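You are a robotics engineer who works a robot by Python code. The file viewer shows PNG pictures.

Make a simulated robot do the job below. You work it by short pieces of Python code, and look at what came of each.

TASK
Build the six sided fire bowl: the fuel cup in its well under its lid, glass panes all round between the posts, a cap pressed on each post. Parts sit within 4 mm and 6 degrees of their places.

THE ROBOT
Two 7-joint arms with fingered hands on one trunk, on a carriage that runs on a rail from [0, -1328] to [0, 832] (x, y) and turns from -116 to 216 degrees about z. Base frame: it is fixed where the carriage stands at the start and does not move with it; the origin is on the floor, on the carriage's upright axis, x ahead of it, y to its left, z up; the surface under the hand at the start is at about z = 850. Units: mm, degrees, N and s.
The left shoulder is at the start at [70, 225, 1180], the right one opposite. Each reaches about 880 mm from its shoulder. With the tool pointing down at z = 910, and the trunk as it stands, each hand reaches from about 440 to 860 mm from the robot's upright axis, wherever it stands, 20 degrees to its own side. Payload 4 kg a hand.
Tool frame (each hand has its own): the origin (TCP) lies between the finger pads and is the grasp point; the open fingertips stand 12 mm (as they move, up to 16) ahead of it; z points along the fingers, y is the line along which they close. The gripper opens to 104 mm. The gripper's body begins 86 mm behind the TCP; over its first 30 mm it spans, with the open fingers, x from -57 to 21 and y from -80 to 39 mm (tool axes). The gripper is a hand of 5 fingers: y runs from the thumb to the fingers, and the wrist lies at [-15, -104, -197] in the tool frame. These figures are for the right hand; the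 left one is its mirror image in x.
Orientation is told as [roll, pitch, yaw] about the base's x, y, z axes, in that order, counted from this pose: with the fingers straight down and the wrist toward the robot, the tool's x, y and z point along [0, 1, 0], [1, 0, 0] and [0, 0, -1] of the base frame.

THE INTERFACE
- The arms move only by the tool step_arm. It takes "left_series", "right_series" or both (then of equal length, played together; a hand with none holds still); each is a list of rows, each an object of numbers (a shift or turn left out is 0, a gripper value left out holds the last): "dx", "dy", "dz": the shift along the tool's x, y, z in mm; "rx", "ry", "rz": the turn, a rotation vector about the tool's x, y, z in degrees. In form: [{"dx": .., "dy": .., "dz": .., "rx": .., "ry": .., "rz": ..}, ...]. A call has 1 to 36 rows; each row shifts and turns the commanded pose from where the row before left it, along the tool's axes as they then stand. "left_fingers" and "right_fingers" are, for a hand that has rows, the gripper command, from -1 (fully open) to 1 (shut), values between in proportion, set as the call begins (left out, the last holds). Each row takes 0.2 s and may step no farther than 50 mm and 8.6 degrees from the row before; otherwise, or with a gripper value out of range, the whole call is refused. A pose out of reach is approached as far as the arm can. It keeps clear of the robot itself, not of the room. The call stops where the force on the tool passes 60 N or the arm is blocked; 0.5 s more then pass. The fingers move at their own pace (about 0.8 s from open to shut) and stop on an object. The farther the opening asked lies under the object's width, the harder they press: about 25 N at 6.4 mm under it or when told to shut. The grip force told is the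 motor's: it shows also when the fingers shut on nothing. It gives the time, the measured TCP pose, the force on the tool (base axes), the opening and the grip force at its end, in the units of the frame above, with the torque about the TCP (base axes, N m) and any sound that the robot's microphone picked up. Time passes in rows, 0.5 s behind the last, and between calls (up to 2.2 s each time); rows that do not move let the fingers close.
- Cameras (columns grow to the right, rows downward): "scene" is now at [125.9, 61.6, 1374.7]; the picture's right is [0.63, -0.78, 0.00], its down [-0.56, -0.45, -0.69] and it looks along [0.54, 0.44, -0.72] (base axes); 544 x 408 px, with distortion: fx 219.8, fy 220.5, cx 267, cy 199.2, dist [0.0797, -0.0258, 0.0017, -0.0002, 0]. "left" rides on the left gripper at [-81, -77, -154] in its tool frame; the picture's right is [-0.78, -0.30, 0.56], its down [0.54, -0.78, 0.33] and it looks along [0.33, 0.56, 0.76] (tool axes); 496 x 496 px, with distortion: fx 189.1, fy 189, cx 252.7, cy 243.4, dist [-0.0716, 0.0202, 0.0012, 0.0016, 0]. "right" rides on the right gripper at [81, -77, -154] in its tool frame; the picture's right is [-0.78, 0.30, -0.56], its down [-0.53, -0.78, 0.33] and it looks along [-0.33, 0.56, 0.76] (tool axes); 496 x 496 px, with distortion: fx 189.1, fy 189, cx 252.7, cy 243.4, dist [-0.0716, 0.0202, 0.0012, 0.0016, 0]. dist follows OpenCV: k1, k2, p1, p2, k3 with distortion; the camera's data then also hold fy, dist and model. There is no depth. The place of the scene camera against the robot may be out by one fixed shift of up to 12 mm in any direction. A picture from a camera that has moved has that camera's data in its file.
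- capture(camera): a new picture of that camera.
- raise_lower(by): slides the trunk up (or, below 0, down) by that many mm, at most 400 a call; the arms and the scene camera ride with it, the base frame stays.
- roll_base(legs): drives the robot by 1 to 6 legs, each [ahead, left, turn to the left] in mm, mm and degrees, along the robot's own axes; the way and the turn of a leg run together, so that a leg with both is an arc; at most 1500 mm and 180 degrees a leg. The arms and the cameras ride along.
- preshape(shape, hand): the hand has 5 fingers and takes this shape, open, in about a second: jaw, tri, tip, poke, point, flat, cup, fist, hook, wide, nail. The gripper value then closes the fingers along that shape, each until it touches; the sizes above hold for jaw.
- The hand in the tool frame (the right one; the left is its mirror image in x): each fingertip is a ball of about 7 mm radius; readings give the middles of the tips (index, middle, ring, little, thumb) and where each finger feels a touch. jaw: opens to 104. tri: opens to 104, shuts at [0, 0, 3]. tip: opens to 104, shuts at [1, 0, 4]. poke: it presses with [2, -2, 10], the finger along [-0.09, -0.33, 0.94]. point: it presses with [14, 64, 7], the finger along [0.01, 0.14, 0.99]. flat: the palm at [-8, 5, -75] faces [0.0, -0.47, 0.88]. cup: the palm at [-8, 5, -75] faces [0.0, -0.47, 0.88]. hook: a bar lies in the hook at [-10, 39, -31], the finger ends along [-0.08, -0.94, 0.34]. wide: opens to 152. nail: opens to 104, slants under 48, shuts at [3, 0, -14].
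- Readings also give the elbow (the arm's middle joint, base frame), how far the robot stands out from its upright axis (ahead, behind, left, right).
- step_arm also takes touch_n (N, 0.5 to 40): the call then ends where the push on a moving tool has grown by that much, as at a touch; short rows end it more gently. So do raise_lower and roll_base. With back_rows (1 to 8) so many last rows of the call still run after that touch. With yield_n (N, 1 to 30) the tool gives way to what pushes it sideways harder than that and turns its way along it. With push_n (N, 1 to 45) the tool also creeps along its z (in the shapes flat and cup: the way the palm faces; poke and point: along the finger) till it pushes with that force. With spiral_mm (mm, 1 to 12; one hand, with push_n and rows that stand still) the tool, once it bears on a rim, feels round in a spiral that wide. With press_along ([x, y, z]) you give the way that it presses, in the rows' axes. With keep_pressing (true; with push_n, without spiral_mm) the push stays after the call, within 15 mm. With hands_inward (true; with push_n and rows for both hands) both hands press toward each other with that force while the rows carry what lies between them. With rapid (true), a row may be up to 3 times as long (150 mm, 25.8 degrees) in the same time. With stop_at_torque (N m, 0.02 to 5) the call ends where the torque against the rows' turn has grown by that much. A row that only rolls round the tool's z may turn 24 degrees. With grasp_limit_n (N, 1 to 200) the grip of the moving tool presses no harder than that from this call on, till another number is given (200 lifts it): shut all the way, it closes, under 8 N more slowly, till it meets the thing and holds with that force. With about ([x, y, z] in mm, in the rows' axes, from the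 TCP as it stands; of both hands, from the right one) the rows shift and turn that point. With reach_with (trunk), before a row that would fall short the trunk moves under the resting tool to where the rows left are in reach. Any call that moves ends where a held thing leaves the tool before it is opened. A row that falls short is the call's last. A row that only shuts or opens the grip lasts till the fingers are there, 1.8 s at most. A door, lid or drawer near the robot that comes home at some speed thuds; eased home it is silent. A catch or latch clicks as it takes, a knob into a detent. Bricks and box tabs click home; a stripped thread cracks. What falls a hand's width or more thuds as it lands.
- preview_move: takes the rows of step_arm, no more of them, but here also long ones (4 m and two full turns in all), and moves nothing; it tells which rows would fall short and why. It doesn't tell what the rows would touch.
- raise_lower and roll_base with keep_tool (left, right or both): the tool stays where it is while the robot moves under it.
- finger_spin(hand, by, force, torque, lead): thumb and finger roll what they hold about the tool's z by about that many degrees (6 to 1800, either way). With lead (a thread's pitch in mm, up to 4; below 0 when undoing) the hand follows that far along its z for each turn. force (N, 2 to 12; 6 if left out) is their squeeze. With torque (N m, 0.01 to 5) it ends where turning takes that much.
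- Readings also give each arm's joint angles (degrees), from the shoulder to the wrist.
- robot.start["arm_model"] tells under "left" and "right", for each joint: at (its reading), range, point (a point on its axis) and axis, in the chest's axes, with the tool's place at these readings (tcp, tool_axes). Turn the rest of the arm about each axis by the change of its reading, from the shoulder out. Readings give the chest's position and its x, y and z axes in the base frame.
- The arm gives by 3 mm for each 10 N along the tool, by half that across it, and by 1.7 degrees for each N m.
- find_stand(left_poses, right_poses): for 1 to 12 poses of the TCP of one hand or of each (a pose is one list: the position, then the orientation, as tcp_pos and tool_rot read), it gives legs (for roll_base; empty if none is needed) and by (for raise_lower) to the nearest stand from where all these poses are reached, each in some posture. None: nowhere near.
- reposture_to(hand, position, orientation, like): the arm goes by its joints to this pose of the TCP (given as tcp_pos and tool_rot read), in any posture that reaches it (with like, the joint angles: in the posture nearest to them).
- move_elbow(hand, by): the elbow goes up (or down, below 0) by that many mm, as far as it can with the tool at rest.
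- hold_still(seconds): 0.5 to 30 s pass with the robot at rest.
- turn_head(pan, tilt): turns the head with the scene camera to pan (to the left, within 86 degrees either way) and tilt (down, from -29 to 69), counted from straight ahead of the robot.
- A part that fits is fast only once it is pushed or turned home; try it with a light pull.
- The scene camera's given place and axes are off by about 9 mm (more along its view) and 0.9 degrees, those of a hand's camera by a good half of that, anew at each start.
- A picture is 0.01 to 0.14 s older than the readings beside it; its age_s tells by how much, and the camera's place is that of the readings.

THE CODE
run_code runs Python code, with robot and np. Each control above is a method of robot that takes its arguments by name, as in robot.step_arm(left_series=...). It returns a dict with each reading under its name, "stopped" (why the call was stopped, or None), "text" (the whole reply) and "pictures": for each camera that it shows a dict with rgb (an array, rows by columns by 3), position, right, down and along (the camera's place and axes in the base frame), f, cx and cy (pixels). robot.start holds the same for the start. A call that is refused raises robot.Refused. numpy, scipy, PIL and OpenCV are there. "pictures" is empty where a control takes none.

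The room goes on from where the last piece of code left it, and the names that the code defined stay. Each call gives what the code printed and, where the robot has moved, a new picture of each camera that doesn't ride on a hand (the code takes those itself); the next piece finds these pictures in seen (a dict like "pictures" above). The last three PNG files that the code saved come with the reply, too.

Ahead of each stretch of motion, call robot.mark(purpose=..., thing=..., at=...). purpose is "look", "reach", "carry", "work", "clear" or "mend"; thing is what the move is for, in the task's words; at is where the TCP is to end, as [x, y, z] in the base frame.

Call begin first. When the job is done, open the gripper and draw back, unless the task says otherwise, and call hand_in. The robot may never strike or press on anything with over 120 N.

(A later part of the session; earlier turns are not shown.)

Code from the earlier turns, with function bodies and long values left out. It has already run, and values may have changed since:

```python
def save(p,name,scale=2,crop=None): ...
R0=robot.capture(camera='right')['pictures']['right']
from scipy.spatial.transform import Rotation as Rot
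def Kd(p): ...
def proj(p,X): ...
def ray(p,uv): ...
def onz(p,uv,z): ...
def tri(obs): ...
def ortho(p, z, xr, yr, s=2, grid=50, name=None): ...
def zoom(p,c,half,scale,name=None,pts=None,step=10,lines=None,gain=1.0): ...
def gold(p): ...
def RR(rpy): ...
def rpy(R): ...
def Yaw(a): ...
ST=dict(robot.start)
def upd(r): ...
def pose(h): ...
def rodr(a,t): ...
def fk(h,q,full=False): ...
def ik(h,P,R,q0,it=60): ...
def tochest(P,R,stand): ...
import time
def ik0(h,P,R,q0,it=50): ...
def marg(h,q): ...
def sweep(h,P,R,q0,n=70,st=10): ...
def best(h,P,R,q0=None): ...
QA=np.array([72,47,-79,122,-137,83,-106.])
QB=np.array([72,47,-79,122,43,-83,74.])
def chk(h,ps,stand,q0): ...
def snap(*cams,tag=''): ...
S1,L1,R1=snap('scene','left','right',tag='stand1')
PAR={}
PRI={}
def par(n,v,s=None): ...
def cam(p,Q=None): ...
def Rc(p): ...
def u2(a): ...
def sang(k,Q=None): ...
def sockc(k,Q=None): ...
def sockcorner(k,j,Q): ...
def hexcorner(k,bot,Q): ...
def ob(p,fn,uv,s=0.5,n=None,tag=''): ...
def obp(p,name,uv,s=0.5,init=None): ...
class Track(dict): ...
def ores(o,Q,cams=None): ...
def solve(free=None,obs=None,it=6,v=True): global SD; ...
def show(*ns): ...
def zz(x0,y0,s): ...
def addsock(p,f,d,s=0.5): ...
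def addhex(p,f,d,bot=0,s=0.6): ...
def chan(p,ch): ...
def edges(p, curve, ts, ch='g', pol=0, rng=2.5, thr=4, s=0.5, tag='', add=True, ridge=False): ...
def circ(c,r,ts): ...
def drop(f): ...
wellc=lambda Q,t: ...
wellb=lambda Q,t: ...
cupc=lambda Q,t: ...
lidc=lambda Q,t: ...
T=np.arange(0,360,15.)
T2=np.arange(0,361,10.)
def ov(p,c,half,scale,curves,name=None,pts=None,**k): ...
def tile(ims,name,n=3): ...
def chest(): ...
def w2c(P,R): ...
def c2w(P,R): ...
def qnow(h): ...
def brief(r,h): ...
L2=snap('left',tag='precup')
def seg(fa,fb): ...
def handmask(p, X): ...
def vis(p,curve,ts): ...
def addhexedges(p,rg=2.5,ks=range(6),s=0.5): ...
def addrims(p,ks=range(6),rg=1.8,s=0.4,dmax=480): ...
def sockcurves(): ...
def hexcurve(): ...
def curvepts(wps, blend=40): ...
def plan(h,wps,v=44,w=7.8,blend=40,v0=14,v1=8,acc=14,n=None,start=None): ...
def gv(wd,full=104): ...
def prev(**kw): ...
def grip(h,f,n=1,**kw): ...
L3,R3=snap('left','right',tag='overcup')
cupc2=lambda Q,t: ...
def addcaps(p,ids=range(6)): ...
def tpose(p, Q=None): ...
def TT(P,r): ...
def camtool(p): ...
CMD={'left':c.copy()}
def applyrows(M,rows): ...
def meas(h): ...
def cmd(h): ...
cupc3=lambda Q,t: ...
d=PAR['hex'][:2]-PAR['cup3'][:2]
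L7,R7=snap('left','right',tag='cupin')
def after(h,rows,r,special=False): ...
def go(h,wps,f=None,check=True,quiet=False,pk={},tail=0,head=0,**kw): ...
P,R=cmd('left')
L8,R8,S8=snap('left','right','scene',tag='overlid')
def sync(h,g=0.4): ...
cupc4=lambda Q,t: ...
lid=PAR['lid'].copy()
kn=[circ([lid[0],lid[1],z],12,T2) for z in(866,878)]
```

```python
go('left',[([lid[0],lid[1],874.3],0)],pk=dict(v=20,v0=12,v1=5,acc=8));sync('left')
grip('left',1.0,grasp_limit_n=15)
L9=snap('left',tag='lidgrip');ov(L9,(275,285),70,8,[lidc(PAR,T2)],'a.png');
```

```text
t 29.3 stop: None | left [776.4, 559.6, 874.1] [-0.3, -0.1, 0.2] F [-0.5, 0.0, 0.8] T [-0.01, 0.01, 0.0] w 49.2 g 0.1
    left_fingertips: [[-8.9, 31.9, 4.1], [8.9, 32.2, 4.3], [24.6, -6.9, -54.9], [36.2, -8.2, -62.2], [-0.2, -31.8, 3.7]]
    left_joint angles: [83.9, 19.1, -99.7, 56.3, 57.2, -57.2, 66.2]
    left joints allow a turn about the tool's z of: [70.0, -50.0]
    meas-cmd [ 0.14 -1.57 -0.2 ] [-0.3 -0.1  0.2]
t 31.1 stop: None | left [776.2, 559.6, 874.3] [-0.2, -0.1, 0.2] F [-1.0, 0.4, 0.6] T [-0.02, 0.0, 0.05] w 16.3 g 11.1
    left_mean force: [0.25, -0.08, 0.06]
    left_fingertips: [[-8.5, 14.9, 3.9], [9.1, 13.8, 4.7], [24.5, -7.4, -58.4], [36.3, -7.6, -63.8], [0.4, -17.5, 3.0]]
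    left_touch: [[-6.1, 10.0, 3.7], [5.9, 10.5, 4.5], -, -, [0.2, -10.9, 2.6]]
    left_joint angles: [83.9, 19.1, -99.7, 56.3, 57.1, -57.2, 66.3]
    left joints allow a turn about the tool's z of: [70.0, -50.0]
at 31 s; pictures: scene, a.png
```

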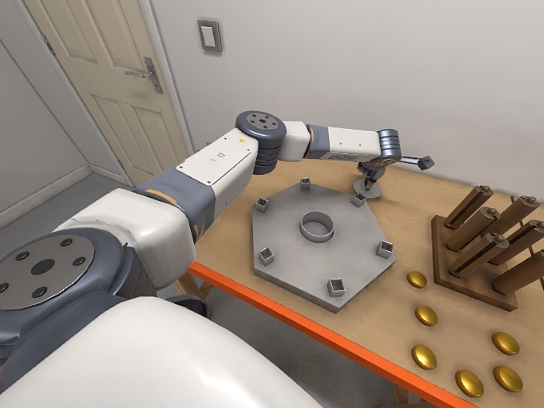

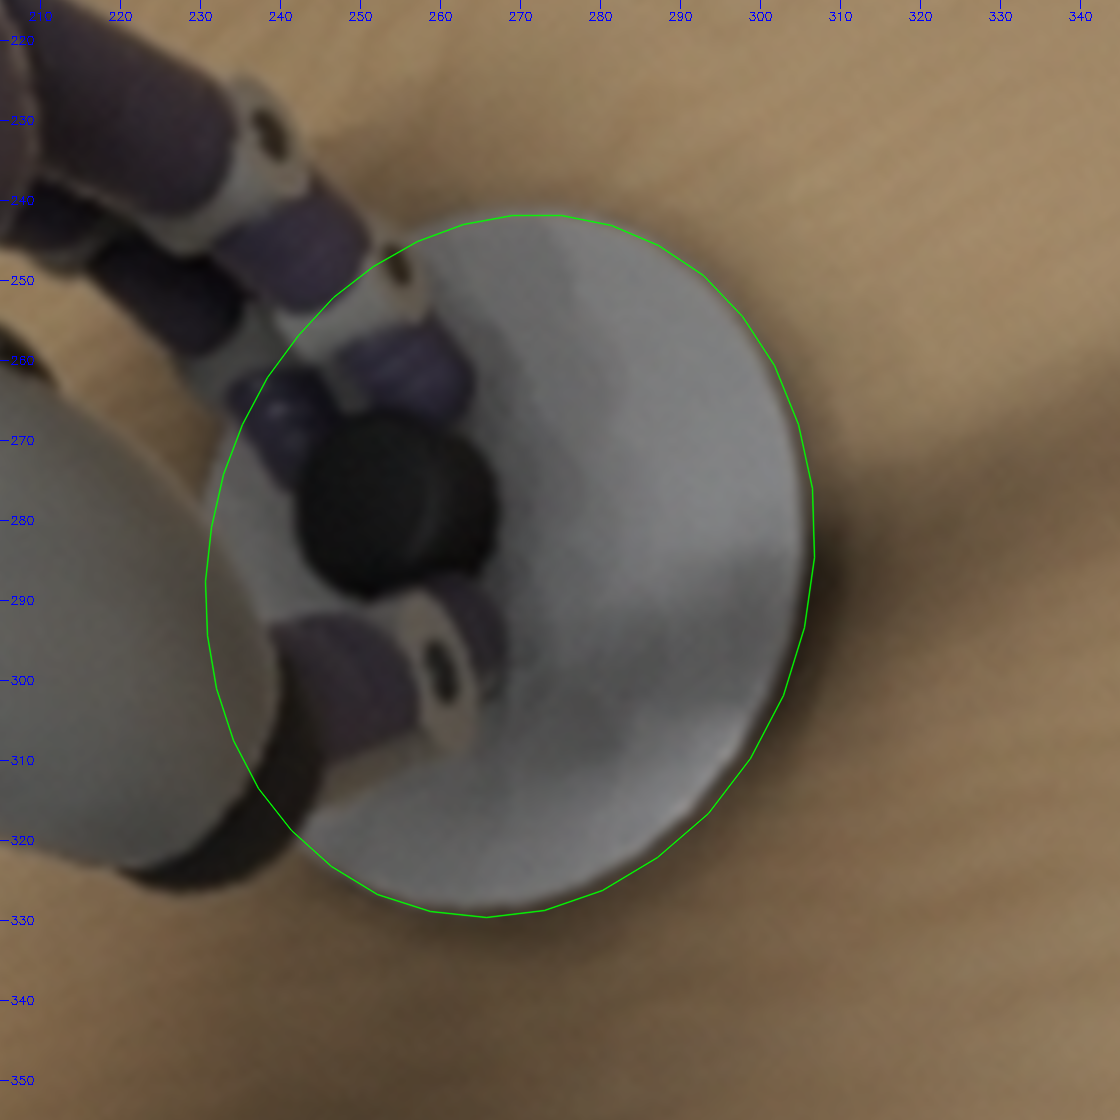

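```python
c4=PAR['cup4'].copy();P,R=cmd('left')
robot.mark(purpose='carry',thing='lid',at=[c4[0],c4[1],937])
go('left',[([P[0],P[1],980],0),([c4[0]-.6,c4[1],980],0),([c4[0]-.6,c4[1],950],0)],pk=dict(blend=[45,25]));sync('left')
L10,R10,S10=snap('left','right','scene',tag='lidover')
par('lid2',[c4[0],c4[1],929.5]);lidc2=lambda Q,t:circ(Q['lid2'],Q['lid'][3],t)
ov(L10,(275,285),70,8,[lidc2(PAR,T2),cupc4(PAR,T2)],'a.png');ov(R10,(45,185),(45,50),10,[lidc2(PAR,T2),cupc4(PAR,T2)],'b.png');ov(S10,(318,225),40,12,[],'c.png');
```

```text
t 33.9 stop: None | left [508.0, 664.7, 951.1] [0.0, 0.2, 0.0] F [-1.0, -0.8, -0.5] T [-0.02, 0.0, 0.01] w 14.5 g 15.2
    left_fingertips: [[-8.6, 14.4, 3.9], [9.1, 13.8, 4.7], [24.4, -4.1, -66.3], [37.0, -5.2, -70.2], [-1.5, -15.0, 2.7]]
    left_touch: [[-7.7, 11.1, 3.6], [6.0, 9.3, 3.8], -, -, [0.2, -10.7, 3.5]]
    left_joint angles: [95.4, 52.9, -102.1, 131.7, 50.3, -85.6, 97.4]
    left joints allow a turn about the tool's z of: [250.0, -80.0]
    meas-cmd [-0.75  0.04  1.11] [0.  0.2 0. ]
at 34 s; pictures: scene, a.png, b.png, c.png
```

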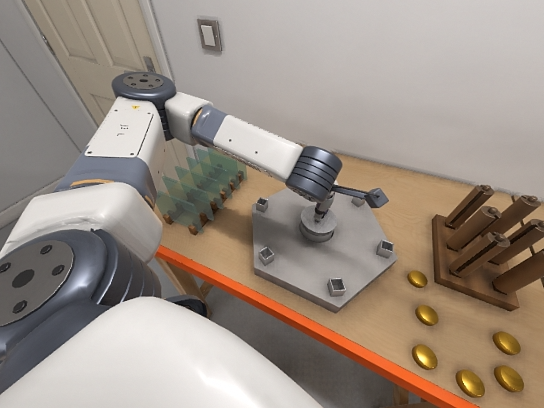

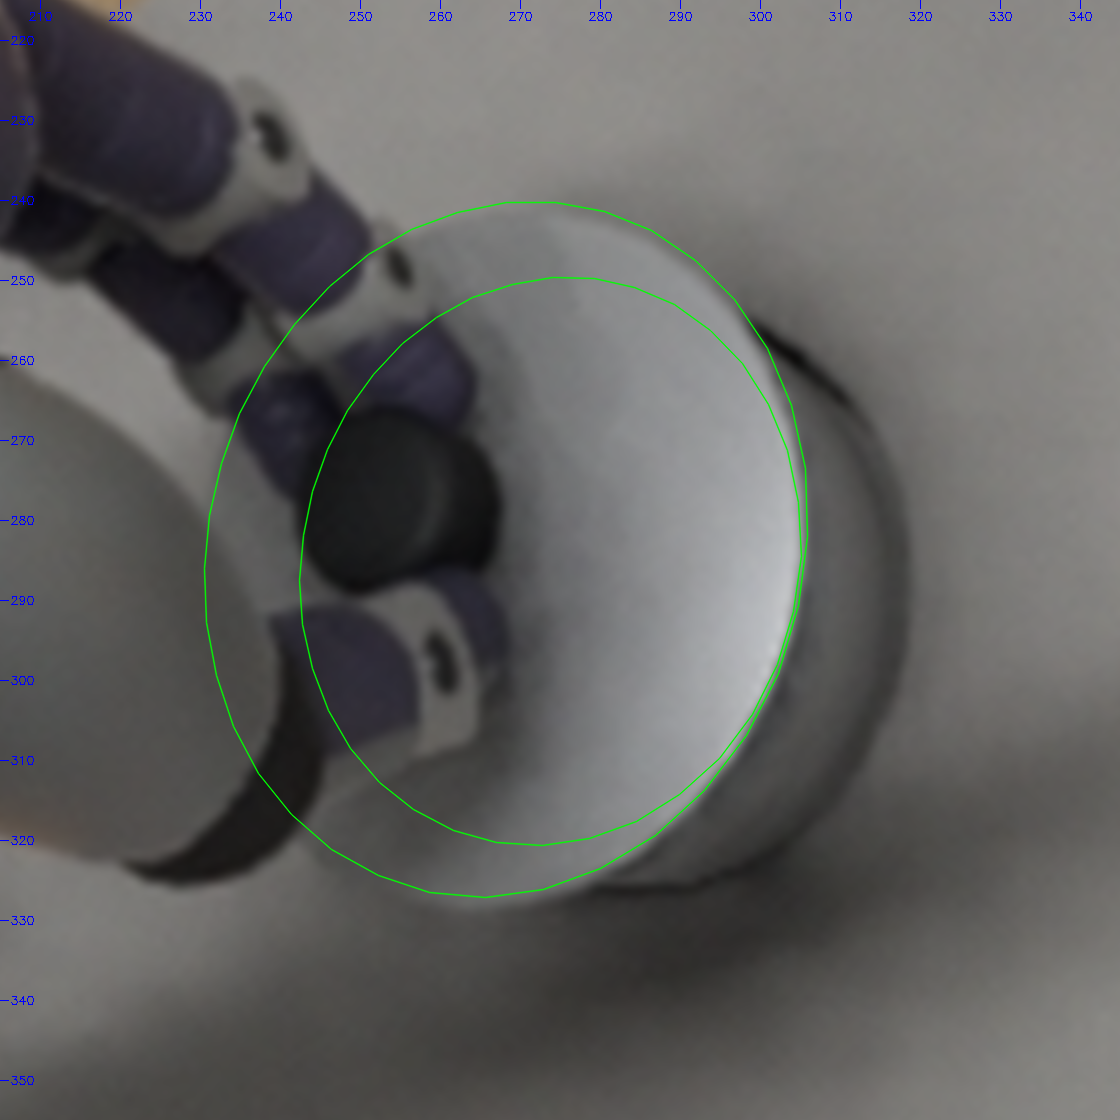

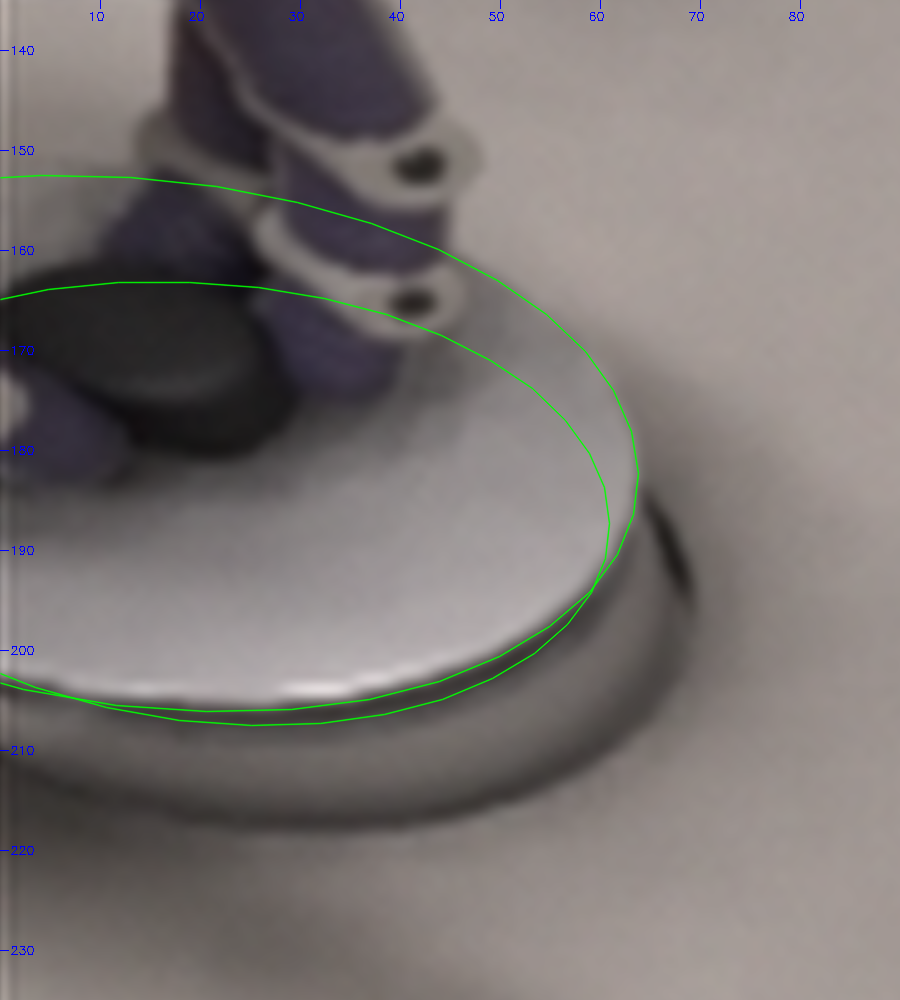

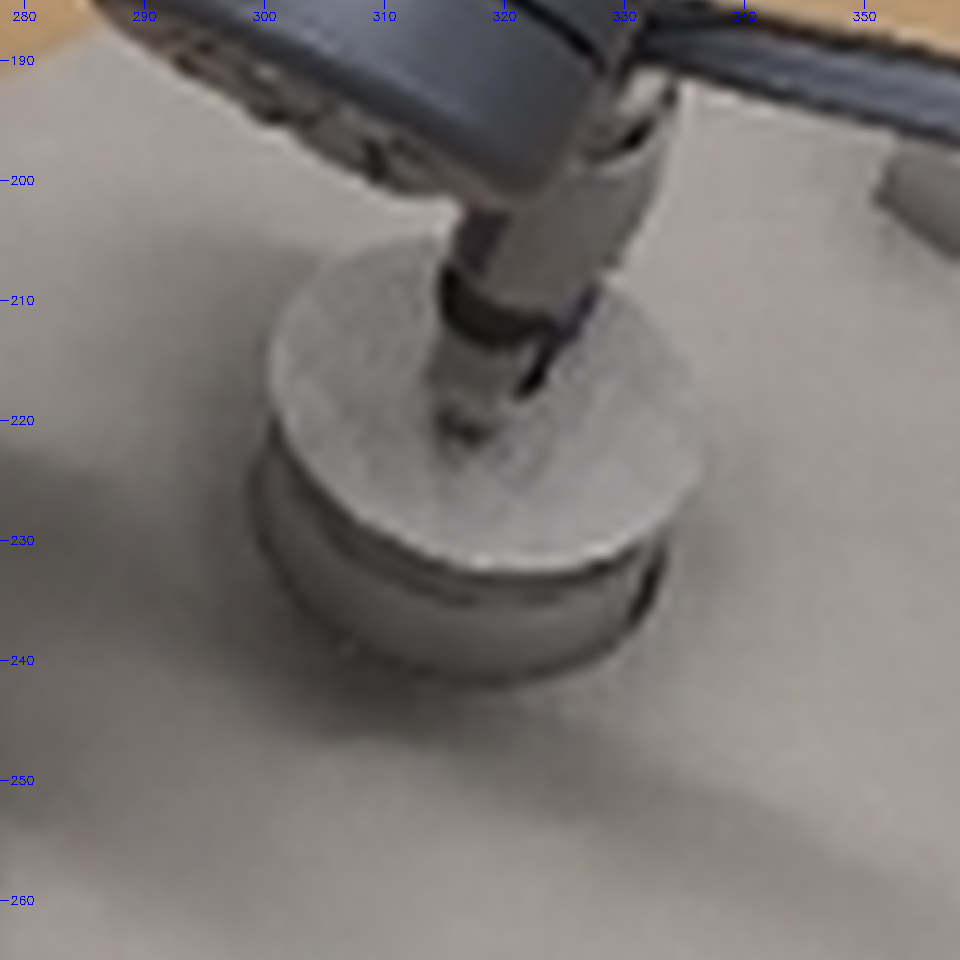

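```python
P,R=cmd('left')
r=go('left',[([P[0]+.7,P[1]-.3,944],0),([P[0]+.7,P[1]-.3,927],0)],pk=dict(v=3.5,v0=4,v1=2,acc=1,blend=2),touch_n=5)
L11,R11,S11=snap('left','right','scene',tag='lidon')
z=ST['left_tcp_pos'][2]-20.7;PAR['lid2']=np.array([c4[0],c4[1],z])
ov(L11,(275,285),70,8,[lidc2(PAR,T2)],'a.png');ov(R11,(45,185),(45,50),10,[lidc2(PAR,T2)],'b.png');ov(S11,(318,225),40,12,[],'c.png');
```

```text
t 36.0 stop: stopped in row 8 (left hand): the force on the tool changed by as much as was asked; the commanded pose now lies on the row's line, as far along as the tool got | left [509.1, 664.6, 934.9] [0.1, 0.0, 0.1] F [0.1, -0.5, 0.5] T [0.0, -0.01, 0.02] w 14.6 g 14.8
    left_fingertips: [[-8.6, 14.4, 3.9], [9.1, 13.8, 4.7], [24.4, -4.1, -66.3], [37.0, -5.2, -70.2], [-1.5, -15.0, 2.7]]
    left_touch: [[-6.7, 9.2, 3.9], [6.0, 9.6, 4.1], -, -, [0.0, -10.4, 2.3]]
    left_joint angles: [92.9, 52.6, -103.0, 131.2, 47.1, -84.7, 98.2]
    left joints allow a turn about the tool's z of: [250.0, -80.0]
    stopped in row 8 (left hand): the force on the tool changed by as much as was asked; the commanded pose now lies on the row's line, as far along as the tool got
    meas-cmd [-0.05  0.22 -0.01] [ 0.1 -0.   0.1]
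at 36 s; pictures: scene, a.png, b.png, c.png
```

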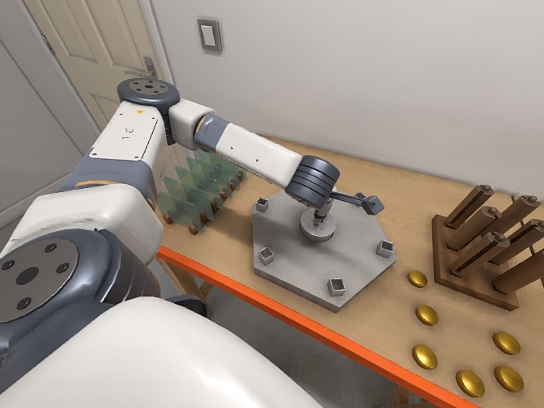

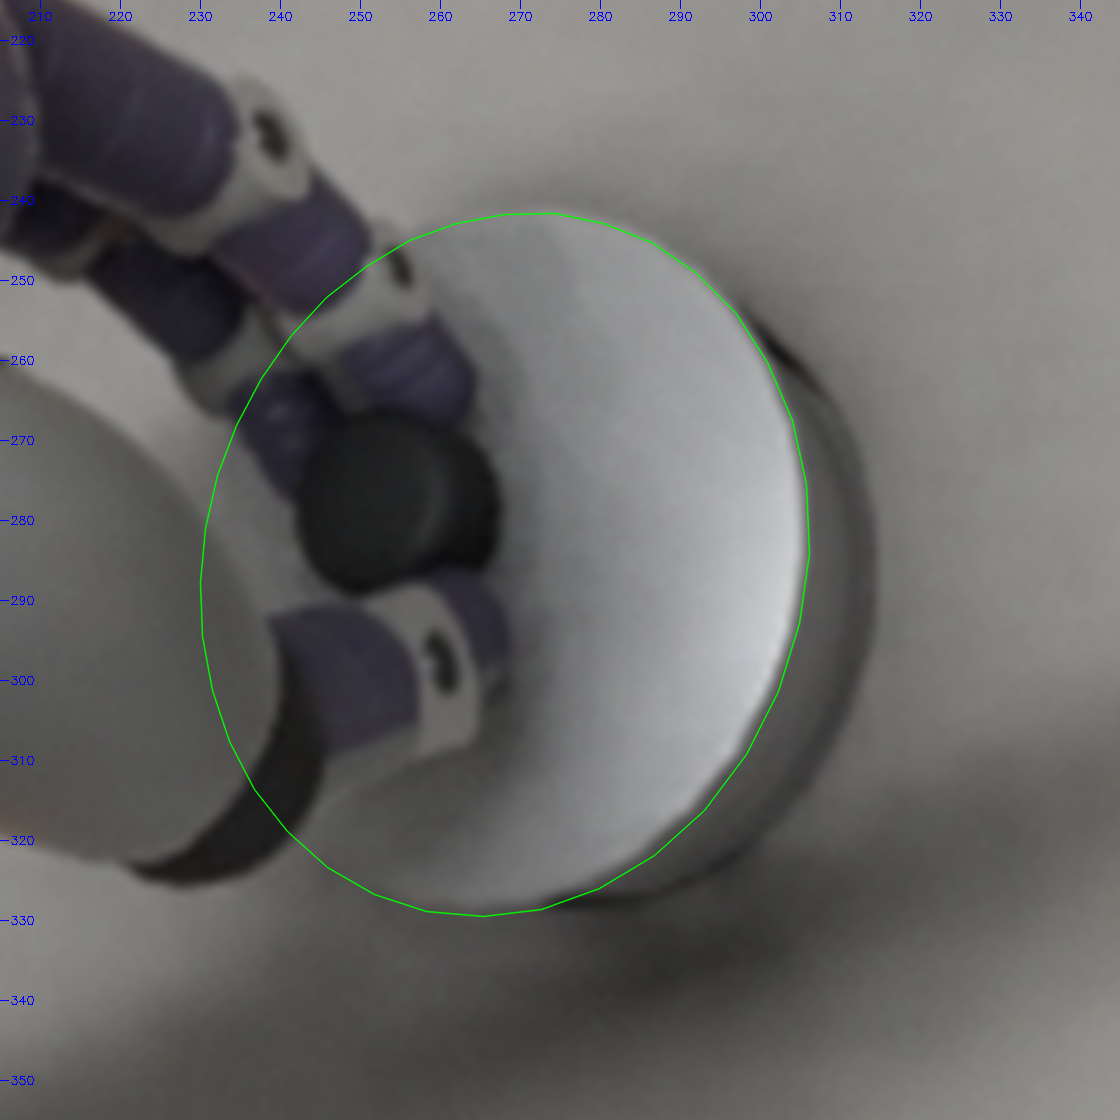

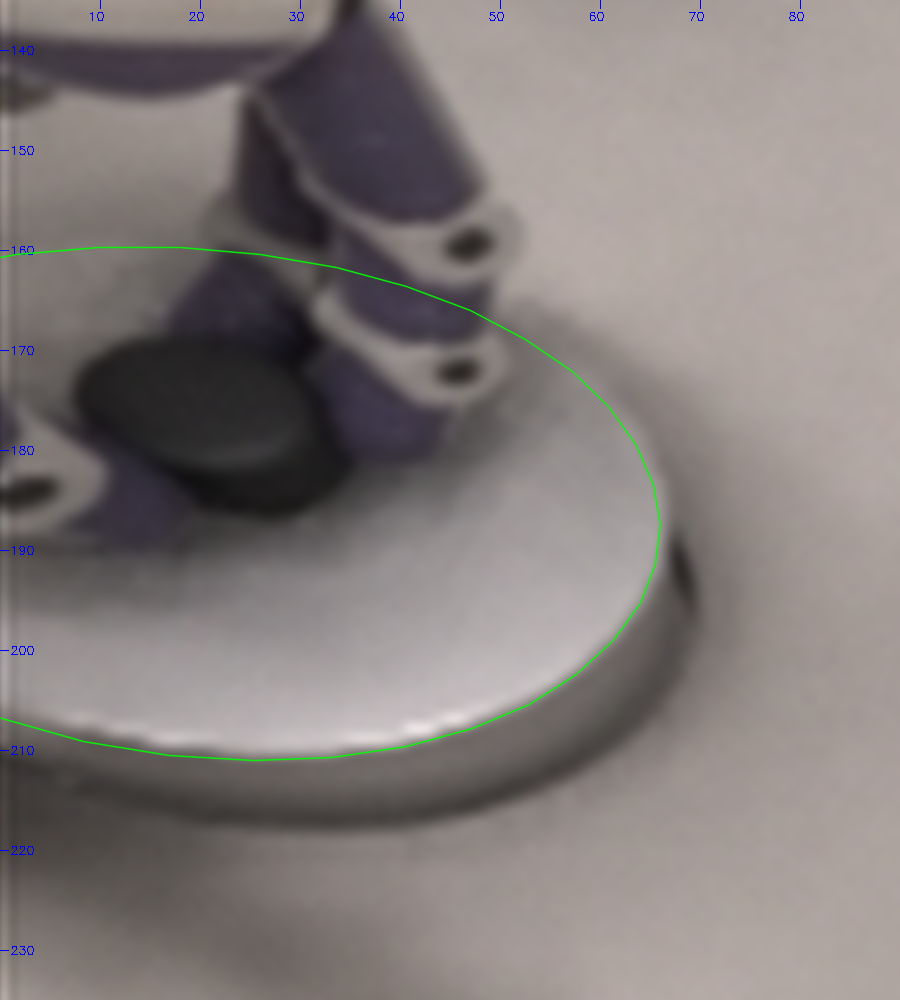

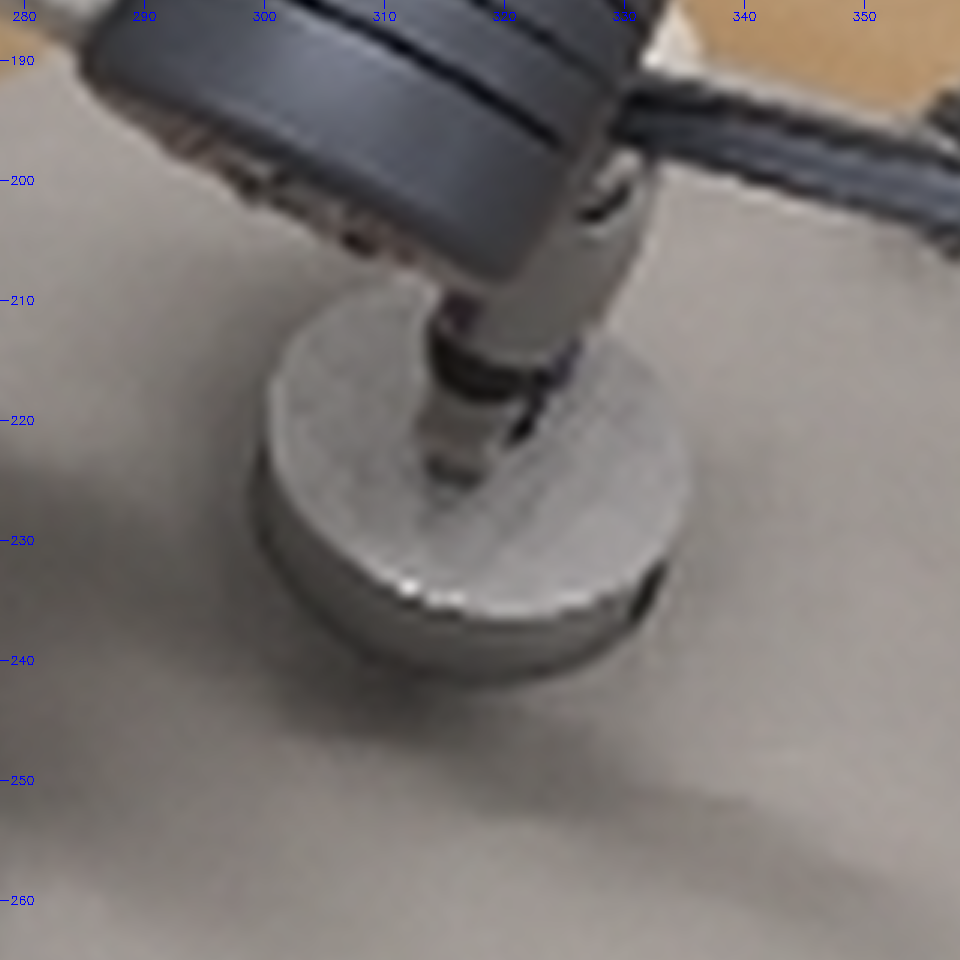

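```python
show('pinA','pinB','pinC','pinD','pinE','pinF')
asg=[('B',1,0),('E',0,30),('C',5,60),('F',2,-30),('A',4,0),('D',3,30)]
def sc(h,P,y,st,q0): return best(h,*tochest(P,Yaw(y),st),q0)[0]
t=time.time()
for st in[(650,0,100),(650,0,200),(700,0,150),(700,0,250),(700,10,200),(760,0,200),(760,-10,200),(700,-15,200)]:
    row=[]
    for q0 in(QA,QB):
        out=[]
        for n,k,tu in asg:
            bb=max((min(sc('right',[*PAR['pin'+n][:2],992],y,st,q0),sc('right',[*sockc(k)[:2],1060],y+tu,st,q0)),y) for y in((-60,-30,0,30) if q0 is QA else(-30,0,30,60)))
            out.append((round(bb[0]),bb[1]))
        row.append(out)
    pl=[[410,1015,980,0],[680,1015,980,0],[652,664,1190,0],[581,787,1190,60],[438,787,1190,-60],[367,664,1190,0],[438,540,1190,60],[581,540,1190,-60]]
    print(st,'A',row[0],'\n      B',row[1],'\n      L',[round(min(sc('left',p[:3],p[3],st,QB),sc('left',[p[0],p[1],min(p[2],1040)],p[3],st,QB))) for p in pl])
print(time.time()-t)
```

```text
pinA [ 540.44  344.65 1017.81] +- [1.39 1.17 2.06]
pinB [ 613.86  343.52 1018.99] +- [1.81 1.24 2.17]
pinC [ 689.21  343.39 1018.64] +- [2.39 1.35 2.31]
pinD [ 540.9   264.42 1018.19] +- [1.42 1.02 2.05]
pinE [ 616.77  264.87 1017.48] +- [1.85 1.06 2.16]
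pinF [ 690.91  264.93 1017.27] +- [2.37 1.11 2.29]
(650, 0, 100) A [(15, 0), (30, 0), (35, -60), (12, 0), (23, -30), (7, -60)] 
      B [(28, 60), (30, 30), (53, 0), (20, 30), (32, 60), (14, 60)] 
      L [11, 64, 40, 23, 17, 7, 7, 34]
(650, 0, 200) A [(15, 0), (29, 0), (35, -60), (10, 0), (23, -60), (12, -60)] 
      B [(27, 60), (29, 0), (53, -30), (19, 30), (36, 60), (19, 60)] 
      L [20, 67, 40, 24, 17, 6, 6, 34]
(700, 0, 150) A [(23, 0), (31, -30), (39, -60), (13, -30), (23, -60), (3, -60)] 
      B [(36, 60), (37, 30), (58, 0), (17, 0), (35, 60), (15, 60)] 
      L [11, 66, 33, 24, 18, 14, 0, 27]
(700, 0, 250) A [(21, 0), (31, 0), (30, -60), (12, -30), (24, -60), (11, -60)] 
      B [(35, 60), (35, 0), (57, -30), (24, 30), (41, 60), (22, 60)] 
      L [23, 64, 30, 25, 18, 14, 0, 24]
(700, 10, 200) A [(31, 0), (31, 0), (31, -60), (19, -30), (20, -60), (0, -60)] 
      B [(43, 60), (53, 30), (61, 0), (13, 30), (30, 60), (11, 60)] 
      L [22, 52, 16, 22, 25, 20, -12, 10]
(760, 0, 200) A [(30, 0), (35, -30), (36, -60), (18, -60), (23, -60), (1, -60)] 
      B [(45, 60), (45, 0), (60, 0), (15, 0), (40, 60), (19, 60)] 
      L [14, 64, 22, 23, 20, 19, -13, 15]
(760, -10, 200) A [(21, 0), (25, -30), (38, -60), (12, -30), (27, 0), (8, -60)] 
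      B [(32, 60), (30, 0), (50, -30), (18, 0), (49, 60), (26, 60)] 
      L [9, 59, 37, 22, 11, 17, 0, 30]
(700, -15, 200) A [(6, 0), (12, 0), (28, -60), (1, -30), (28, 0), (16, -60)] 
      B [(16, 60), (12, 0), (35, -30), (8, 0), (51, 60), (30, 60)] 
      L [11, 58, 40, 21, 6, 3, 7, 48]
16.616398096084595
at 36 s; pictures: none, as the robot has not moved
```

```python
P,R=cmd('left')
robot.mark(purpose='clear',thing='lid',at=[520,1080,1110])
go('left',[([P[0],P[1],1010],0),([515,850,1100],-15),([520,1080,1110],-30)],f=gv(44),head=2,pk=dict(blend=[45,80],v0=10),quiet=True);sync('left')
L12,R12,S12=snap('left','right','scene',tag='lidfree')
robot.mark(purpose='reach',thing='post',at=[614,343,992])
r=upd(robot.raise_lower(by=240,keep_tool='both'));print(r['stopped'])
x,y,hd=ST['robot x, y, heading']
r=upd(robot.roll_base(legs=[[0,0,-hd],[0,680-y,0]],keep_tool='both'));print(r['text'])
CMD['left']=meas('left');CMD['right']=meas('right')
r=upd(robot.preshape(shape='tri',hand='right'));brief(r,'right')
L13,R13,S13=snap('left','right','scene',tag='stand2')
save(L13,'l.png',2.5);save(R13,'r.png',2.5);save(S13,'s.png',2.5)
```

```text
None
t: 49.3
left_tcp_pos: [521.0, 1079.3, 1109.8]
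left_tool_rot: [0.0, 0.2, -30.3]
left_force: [-0.8, -0.5, 0.3]
left_ft_torque: [0.02, 0.02, 0.01]
left_width: 43.9
left_grasp_force: 0.2
left_shape: tri
left_fingertips: [[-6.9, 29.2, 4.5], [9.0, 29.1, 3.2], [24.3, -6.5, -54.8], [35.7, -8.8, -62.7], [0.4, -30.8, 2.7]]
left_joint angles: [108.1, 79.0, -130.7, 100.2, 100.7, -30.9, -17.4]
left_elbow: [155.5, 1229.0, 1432.4]
right_tcp_pos: [469.2, 344.3, 1138.7]
right_tool_rot: [0.2, 0.0, -0.1]
right_force: [0.0, -0.5, 0.0]
right_ft_torque: [0.0, 0.01, -0.02]
right_width: 103.7
right_grasp_force: 0.1
right_shape: jaw
right_fingertips: [[6.1, 58.1, 2.9], [-10.2, 59.2, 3.9], [-28.2, 58.1, -0.6], [-43.1, 56.8, -19.5], [-0.2, -58.7, 2.4]]
right_joint angles: [78.1, 80.9, -94.3, 126.7, -133.2, 55.4, -120.4]
right_elbow: [135.3, 116.7, 1403.6]
trunk travel left (down, up): [-916.0, 24.0]
robot x, y, heading: [2.1, 674.3, -1.0]
stands out: [580.0, 228.0, 621.0, 2225.0]
chest position: [-0.2, 674.7, 1421.0]
chest axes: [[0.9999, -0.0114, 0.0002], [0.0114, 0.9999, 0.0008], [-0.0002, -0.0008, 1.0]]
head pan, tilt: [39.1, 46.0]
t 50.2 stop: None | right [470.0, 346.7, 1139.4] [0.1, 0.0, -0.1] F [0.0, 0.8, 0.8] T [-0.01, 0.0, 0.03] w 102.0 g 0.1
    right_fingertips: [[7.7, 57.6, 2.6], [-9.5, 58.1, 3.7], [-24.8, -7.5, -50.2], [-37.2, -9.3, -56.0], [-0.2, -58.7, 2.4]]
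    right_joint angles: [78.1, 80.9, -94.3, 126.8, -133.2, 55.4, -120.3]
at 50 s; pictures: scene, l.png, r.png, s.png
```

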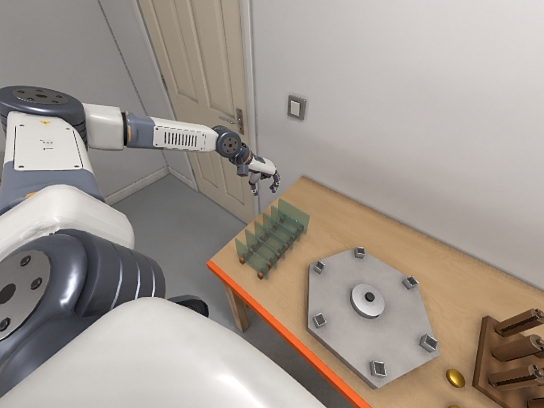

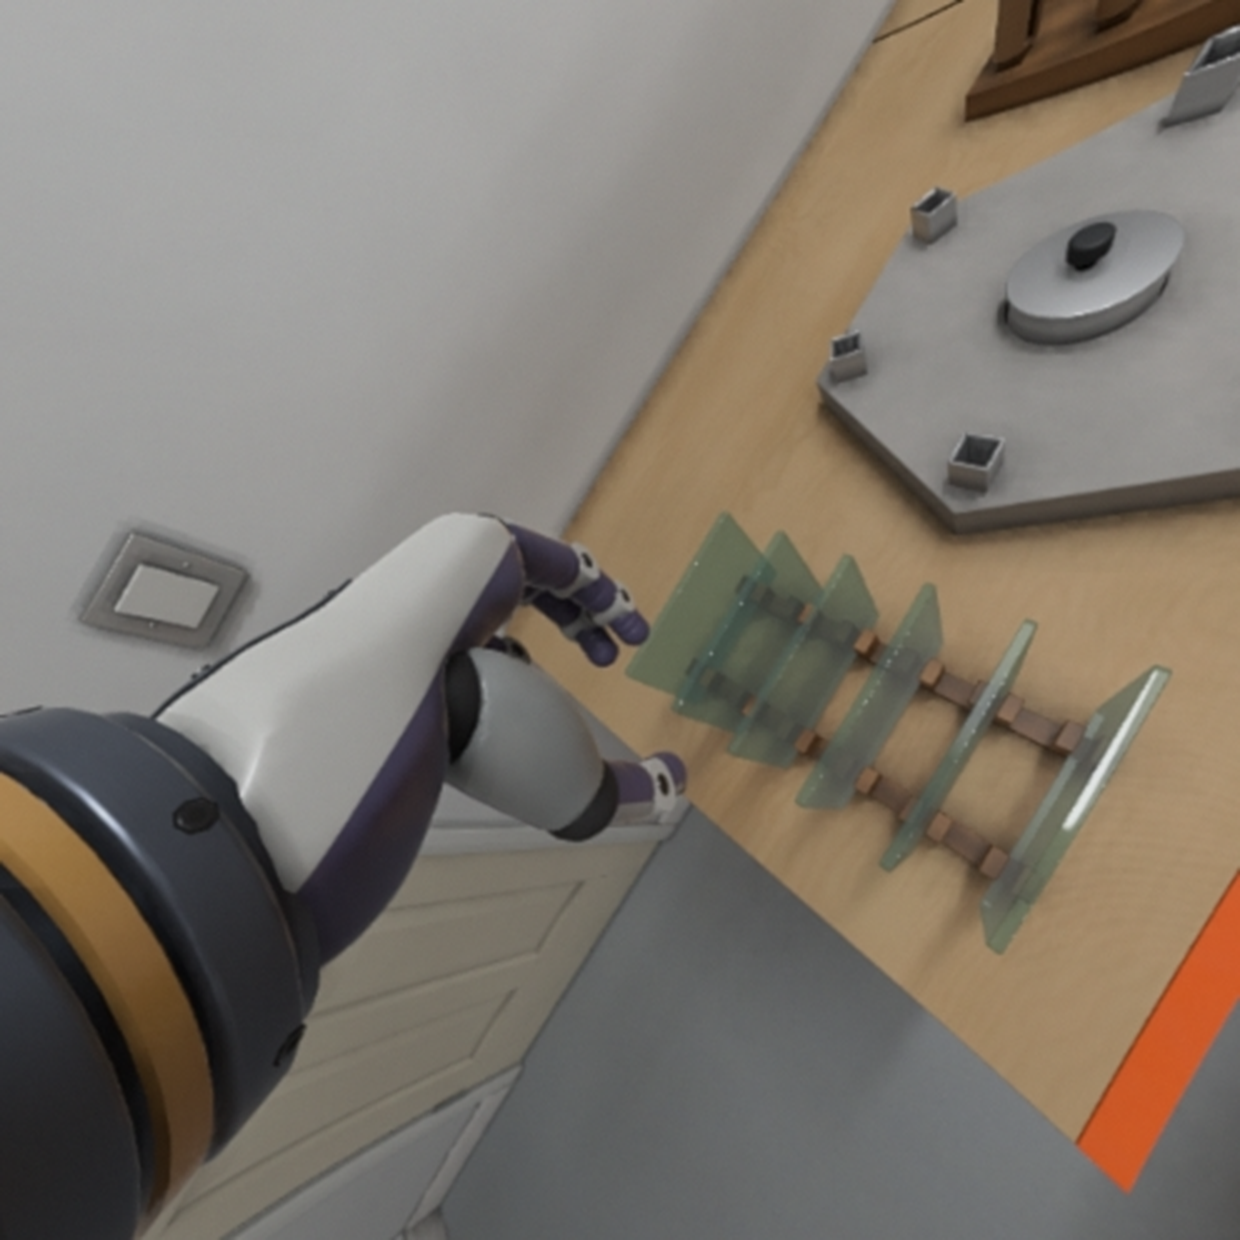

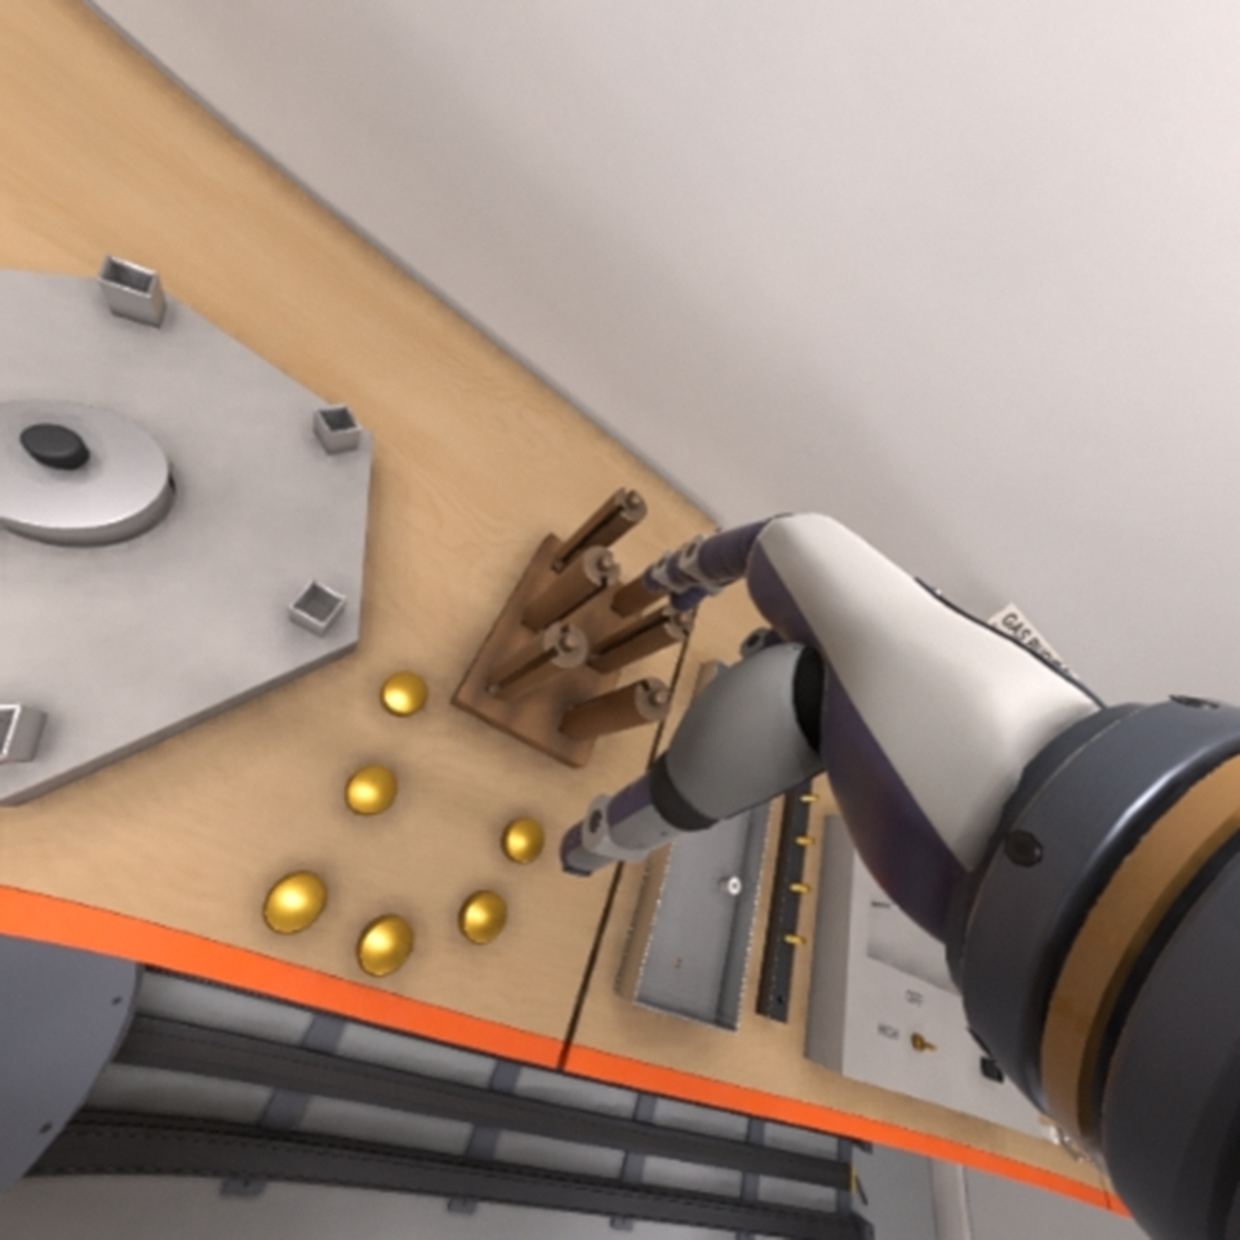

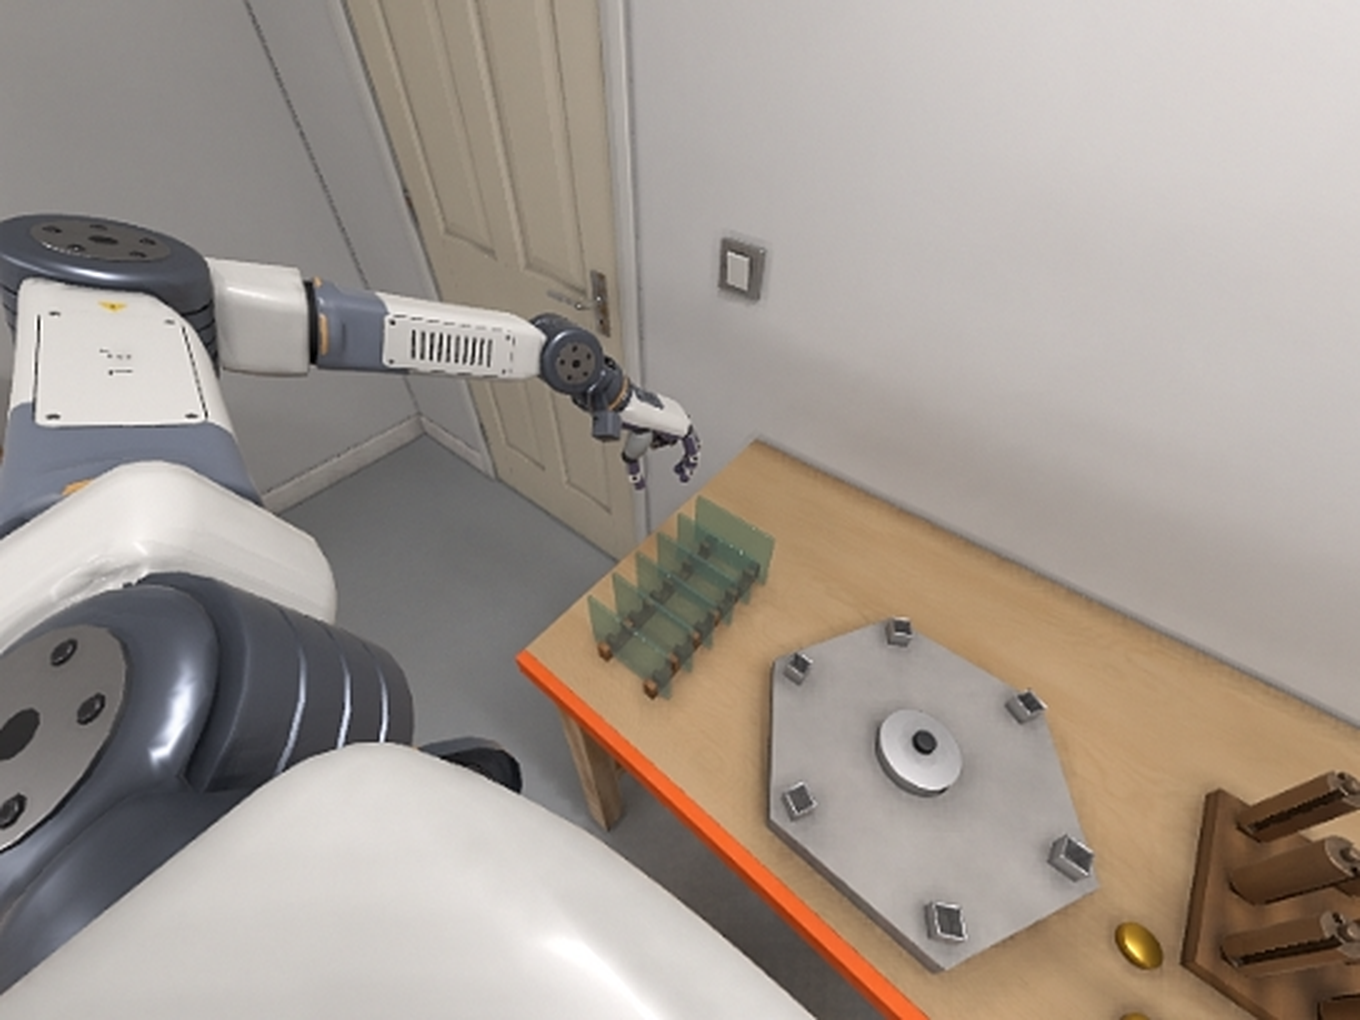

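```python
robot.mark(purpose='look',thing='posts',at=list(ST['right_tcp_pos']))
upd(robot.turn_head(pan=0,tilt=60))
CMD['right']=TT([469.9,345.6,1138.8],[.1,0,-.1])
robot.mark(purpose='reach',thing='post',at=[614,343.5,992])
pb=PAR['pinB']
go('right',[([pb[0]-8,pb[1],1090],0),([pb[0],pb[1],1045],0)],f=gv(58));sync('right')
R14,S14=snap('right','scene',tag='overB')
ov(R14,(215,270),(130,110),5.5,[],'a.png',pts=[PAR['pin'+k] for k in 'ABCDEF']);save(S14,'s.png',2.5)
```

```text
t 53.4 stop: None | right [614.1, 343.2, 1043.4] [0.1, 0.1, 0.0] F [-0.8, 0.1, 0.3] T [-0.01, -0.01, -0.02] w 57.4 g 0.0
    right_fingertips: [[9.0, 36.3, 3.7], [-9.1, 36.2, 4.9], [-24.8, -6.9, -54.6], [-36.2, -7.9, -60.9], [0.0, -37.4, 2.6]]
    right_joint angles: [72.9, 57.5, -96.6, 90.8, -131.0, 41.9, -126.6]
    right joints allow a turn about the tool's z of: [150.0, -20.0]
    meas-cmd [ 0.24 -0.32 -1.6 ] [ 0.1  0.1 -0. ]
at 53 s; pictures: scene, a.png, s.png
```

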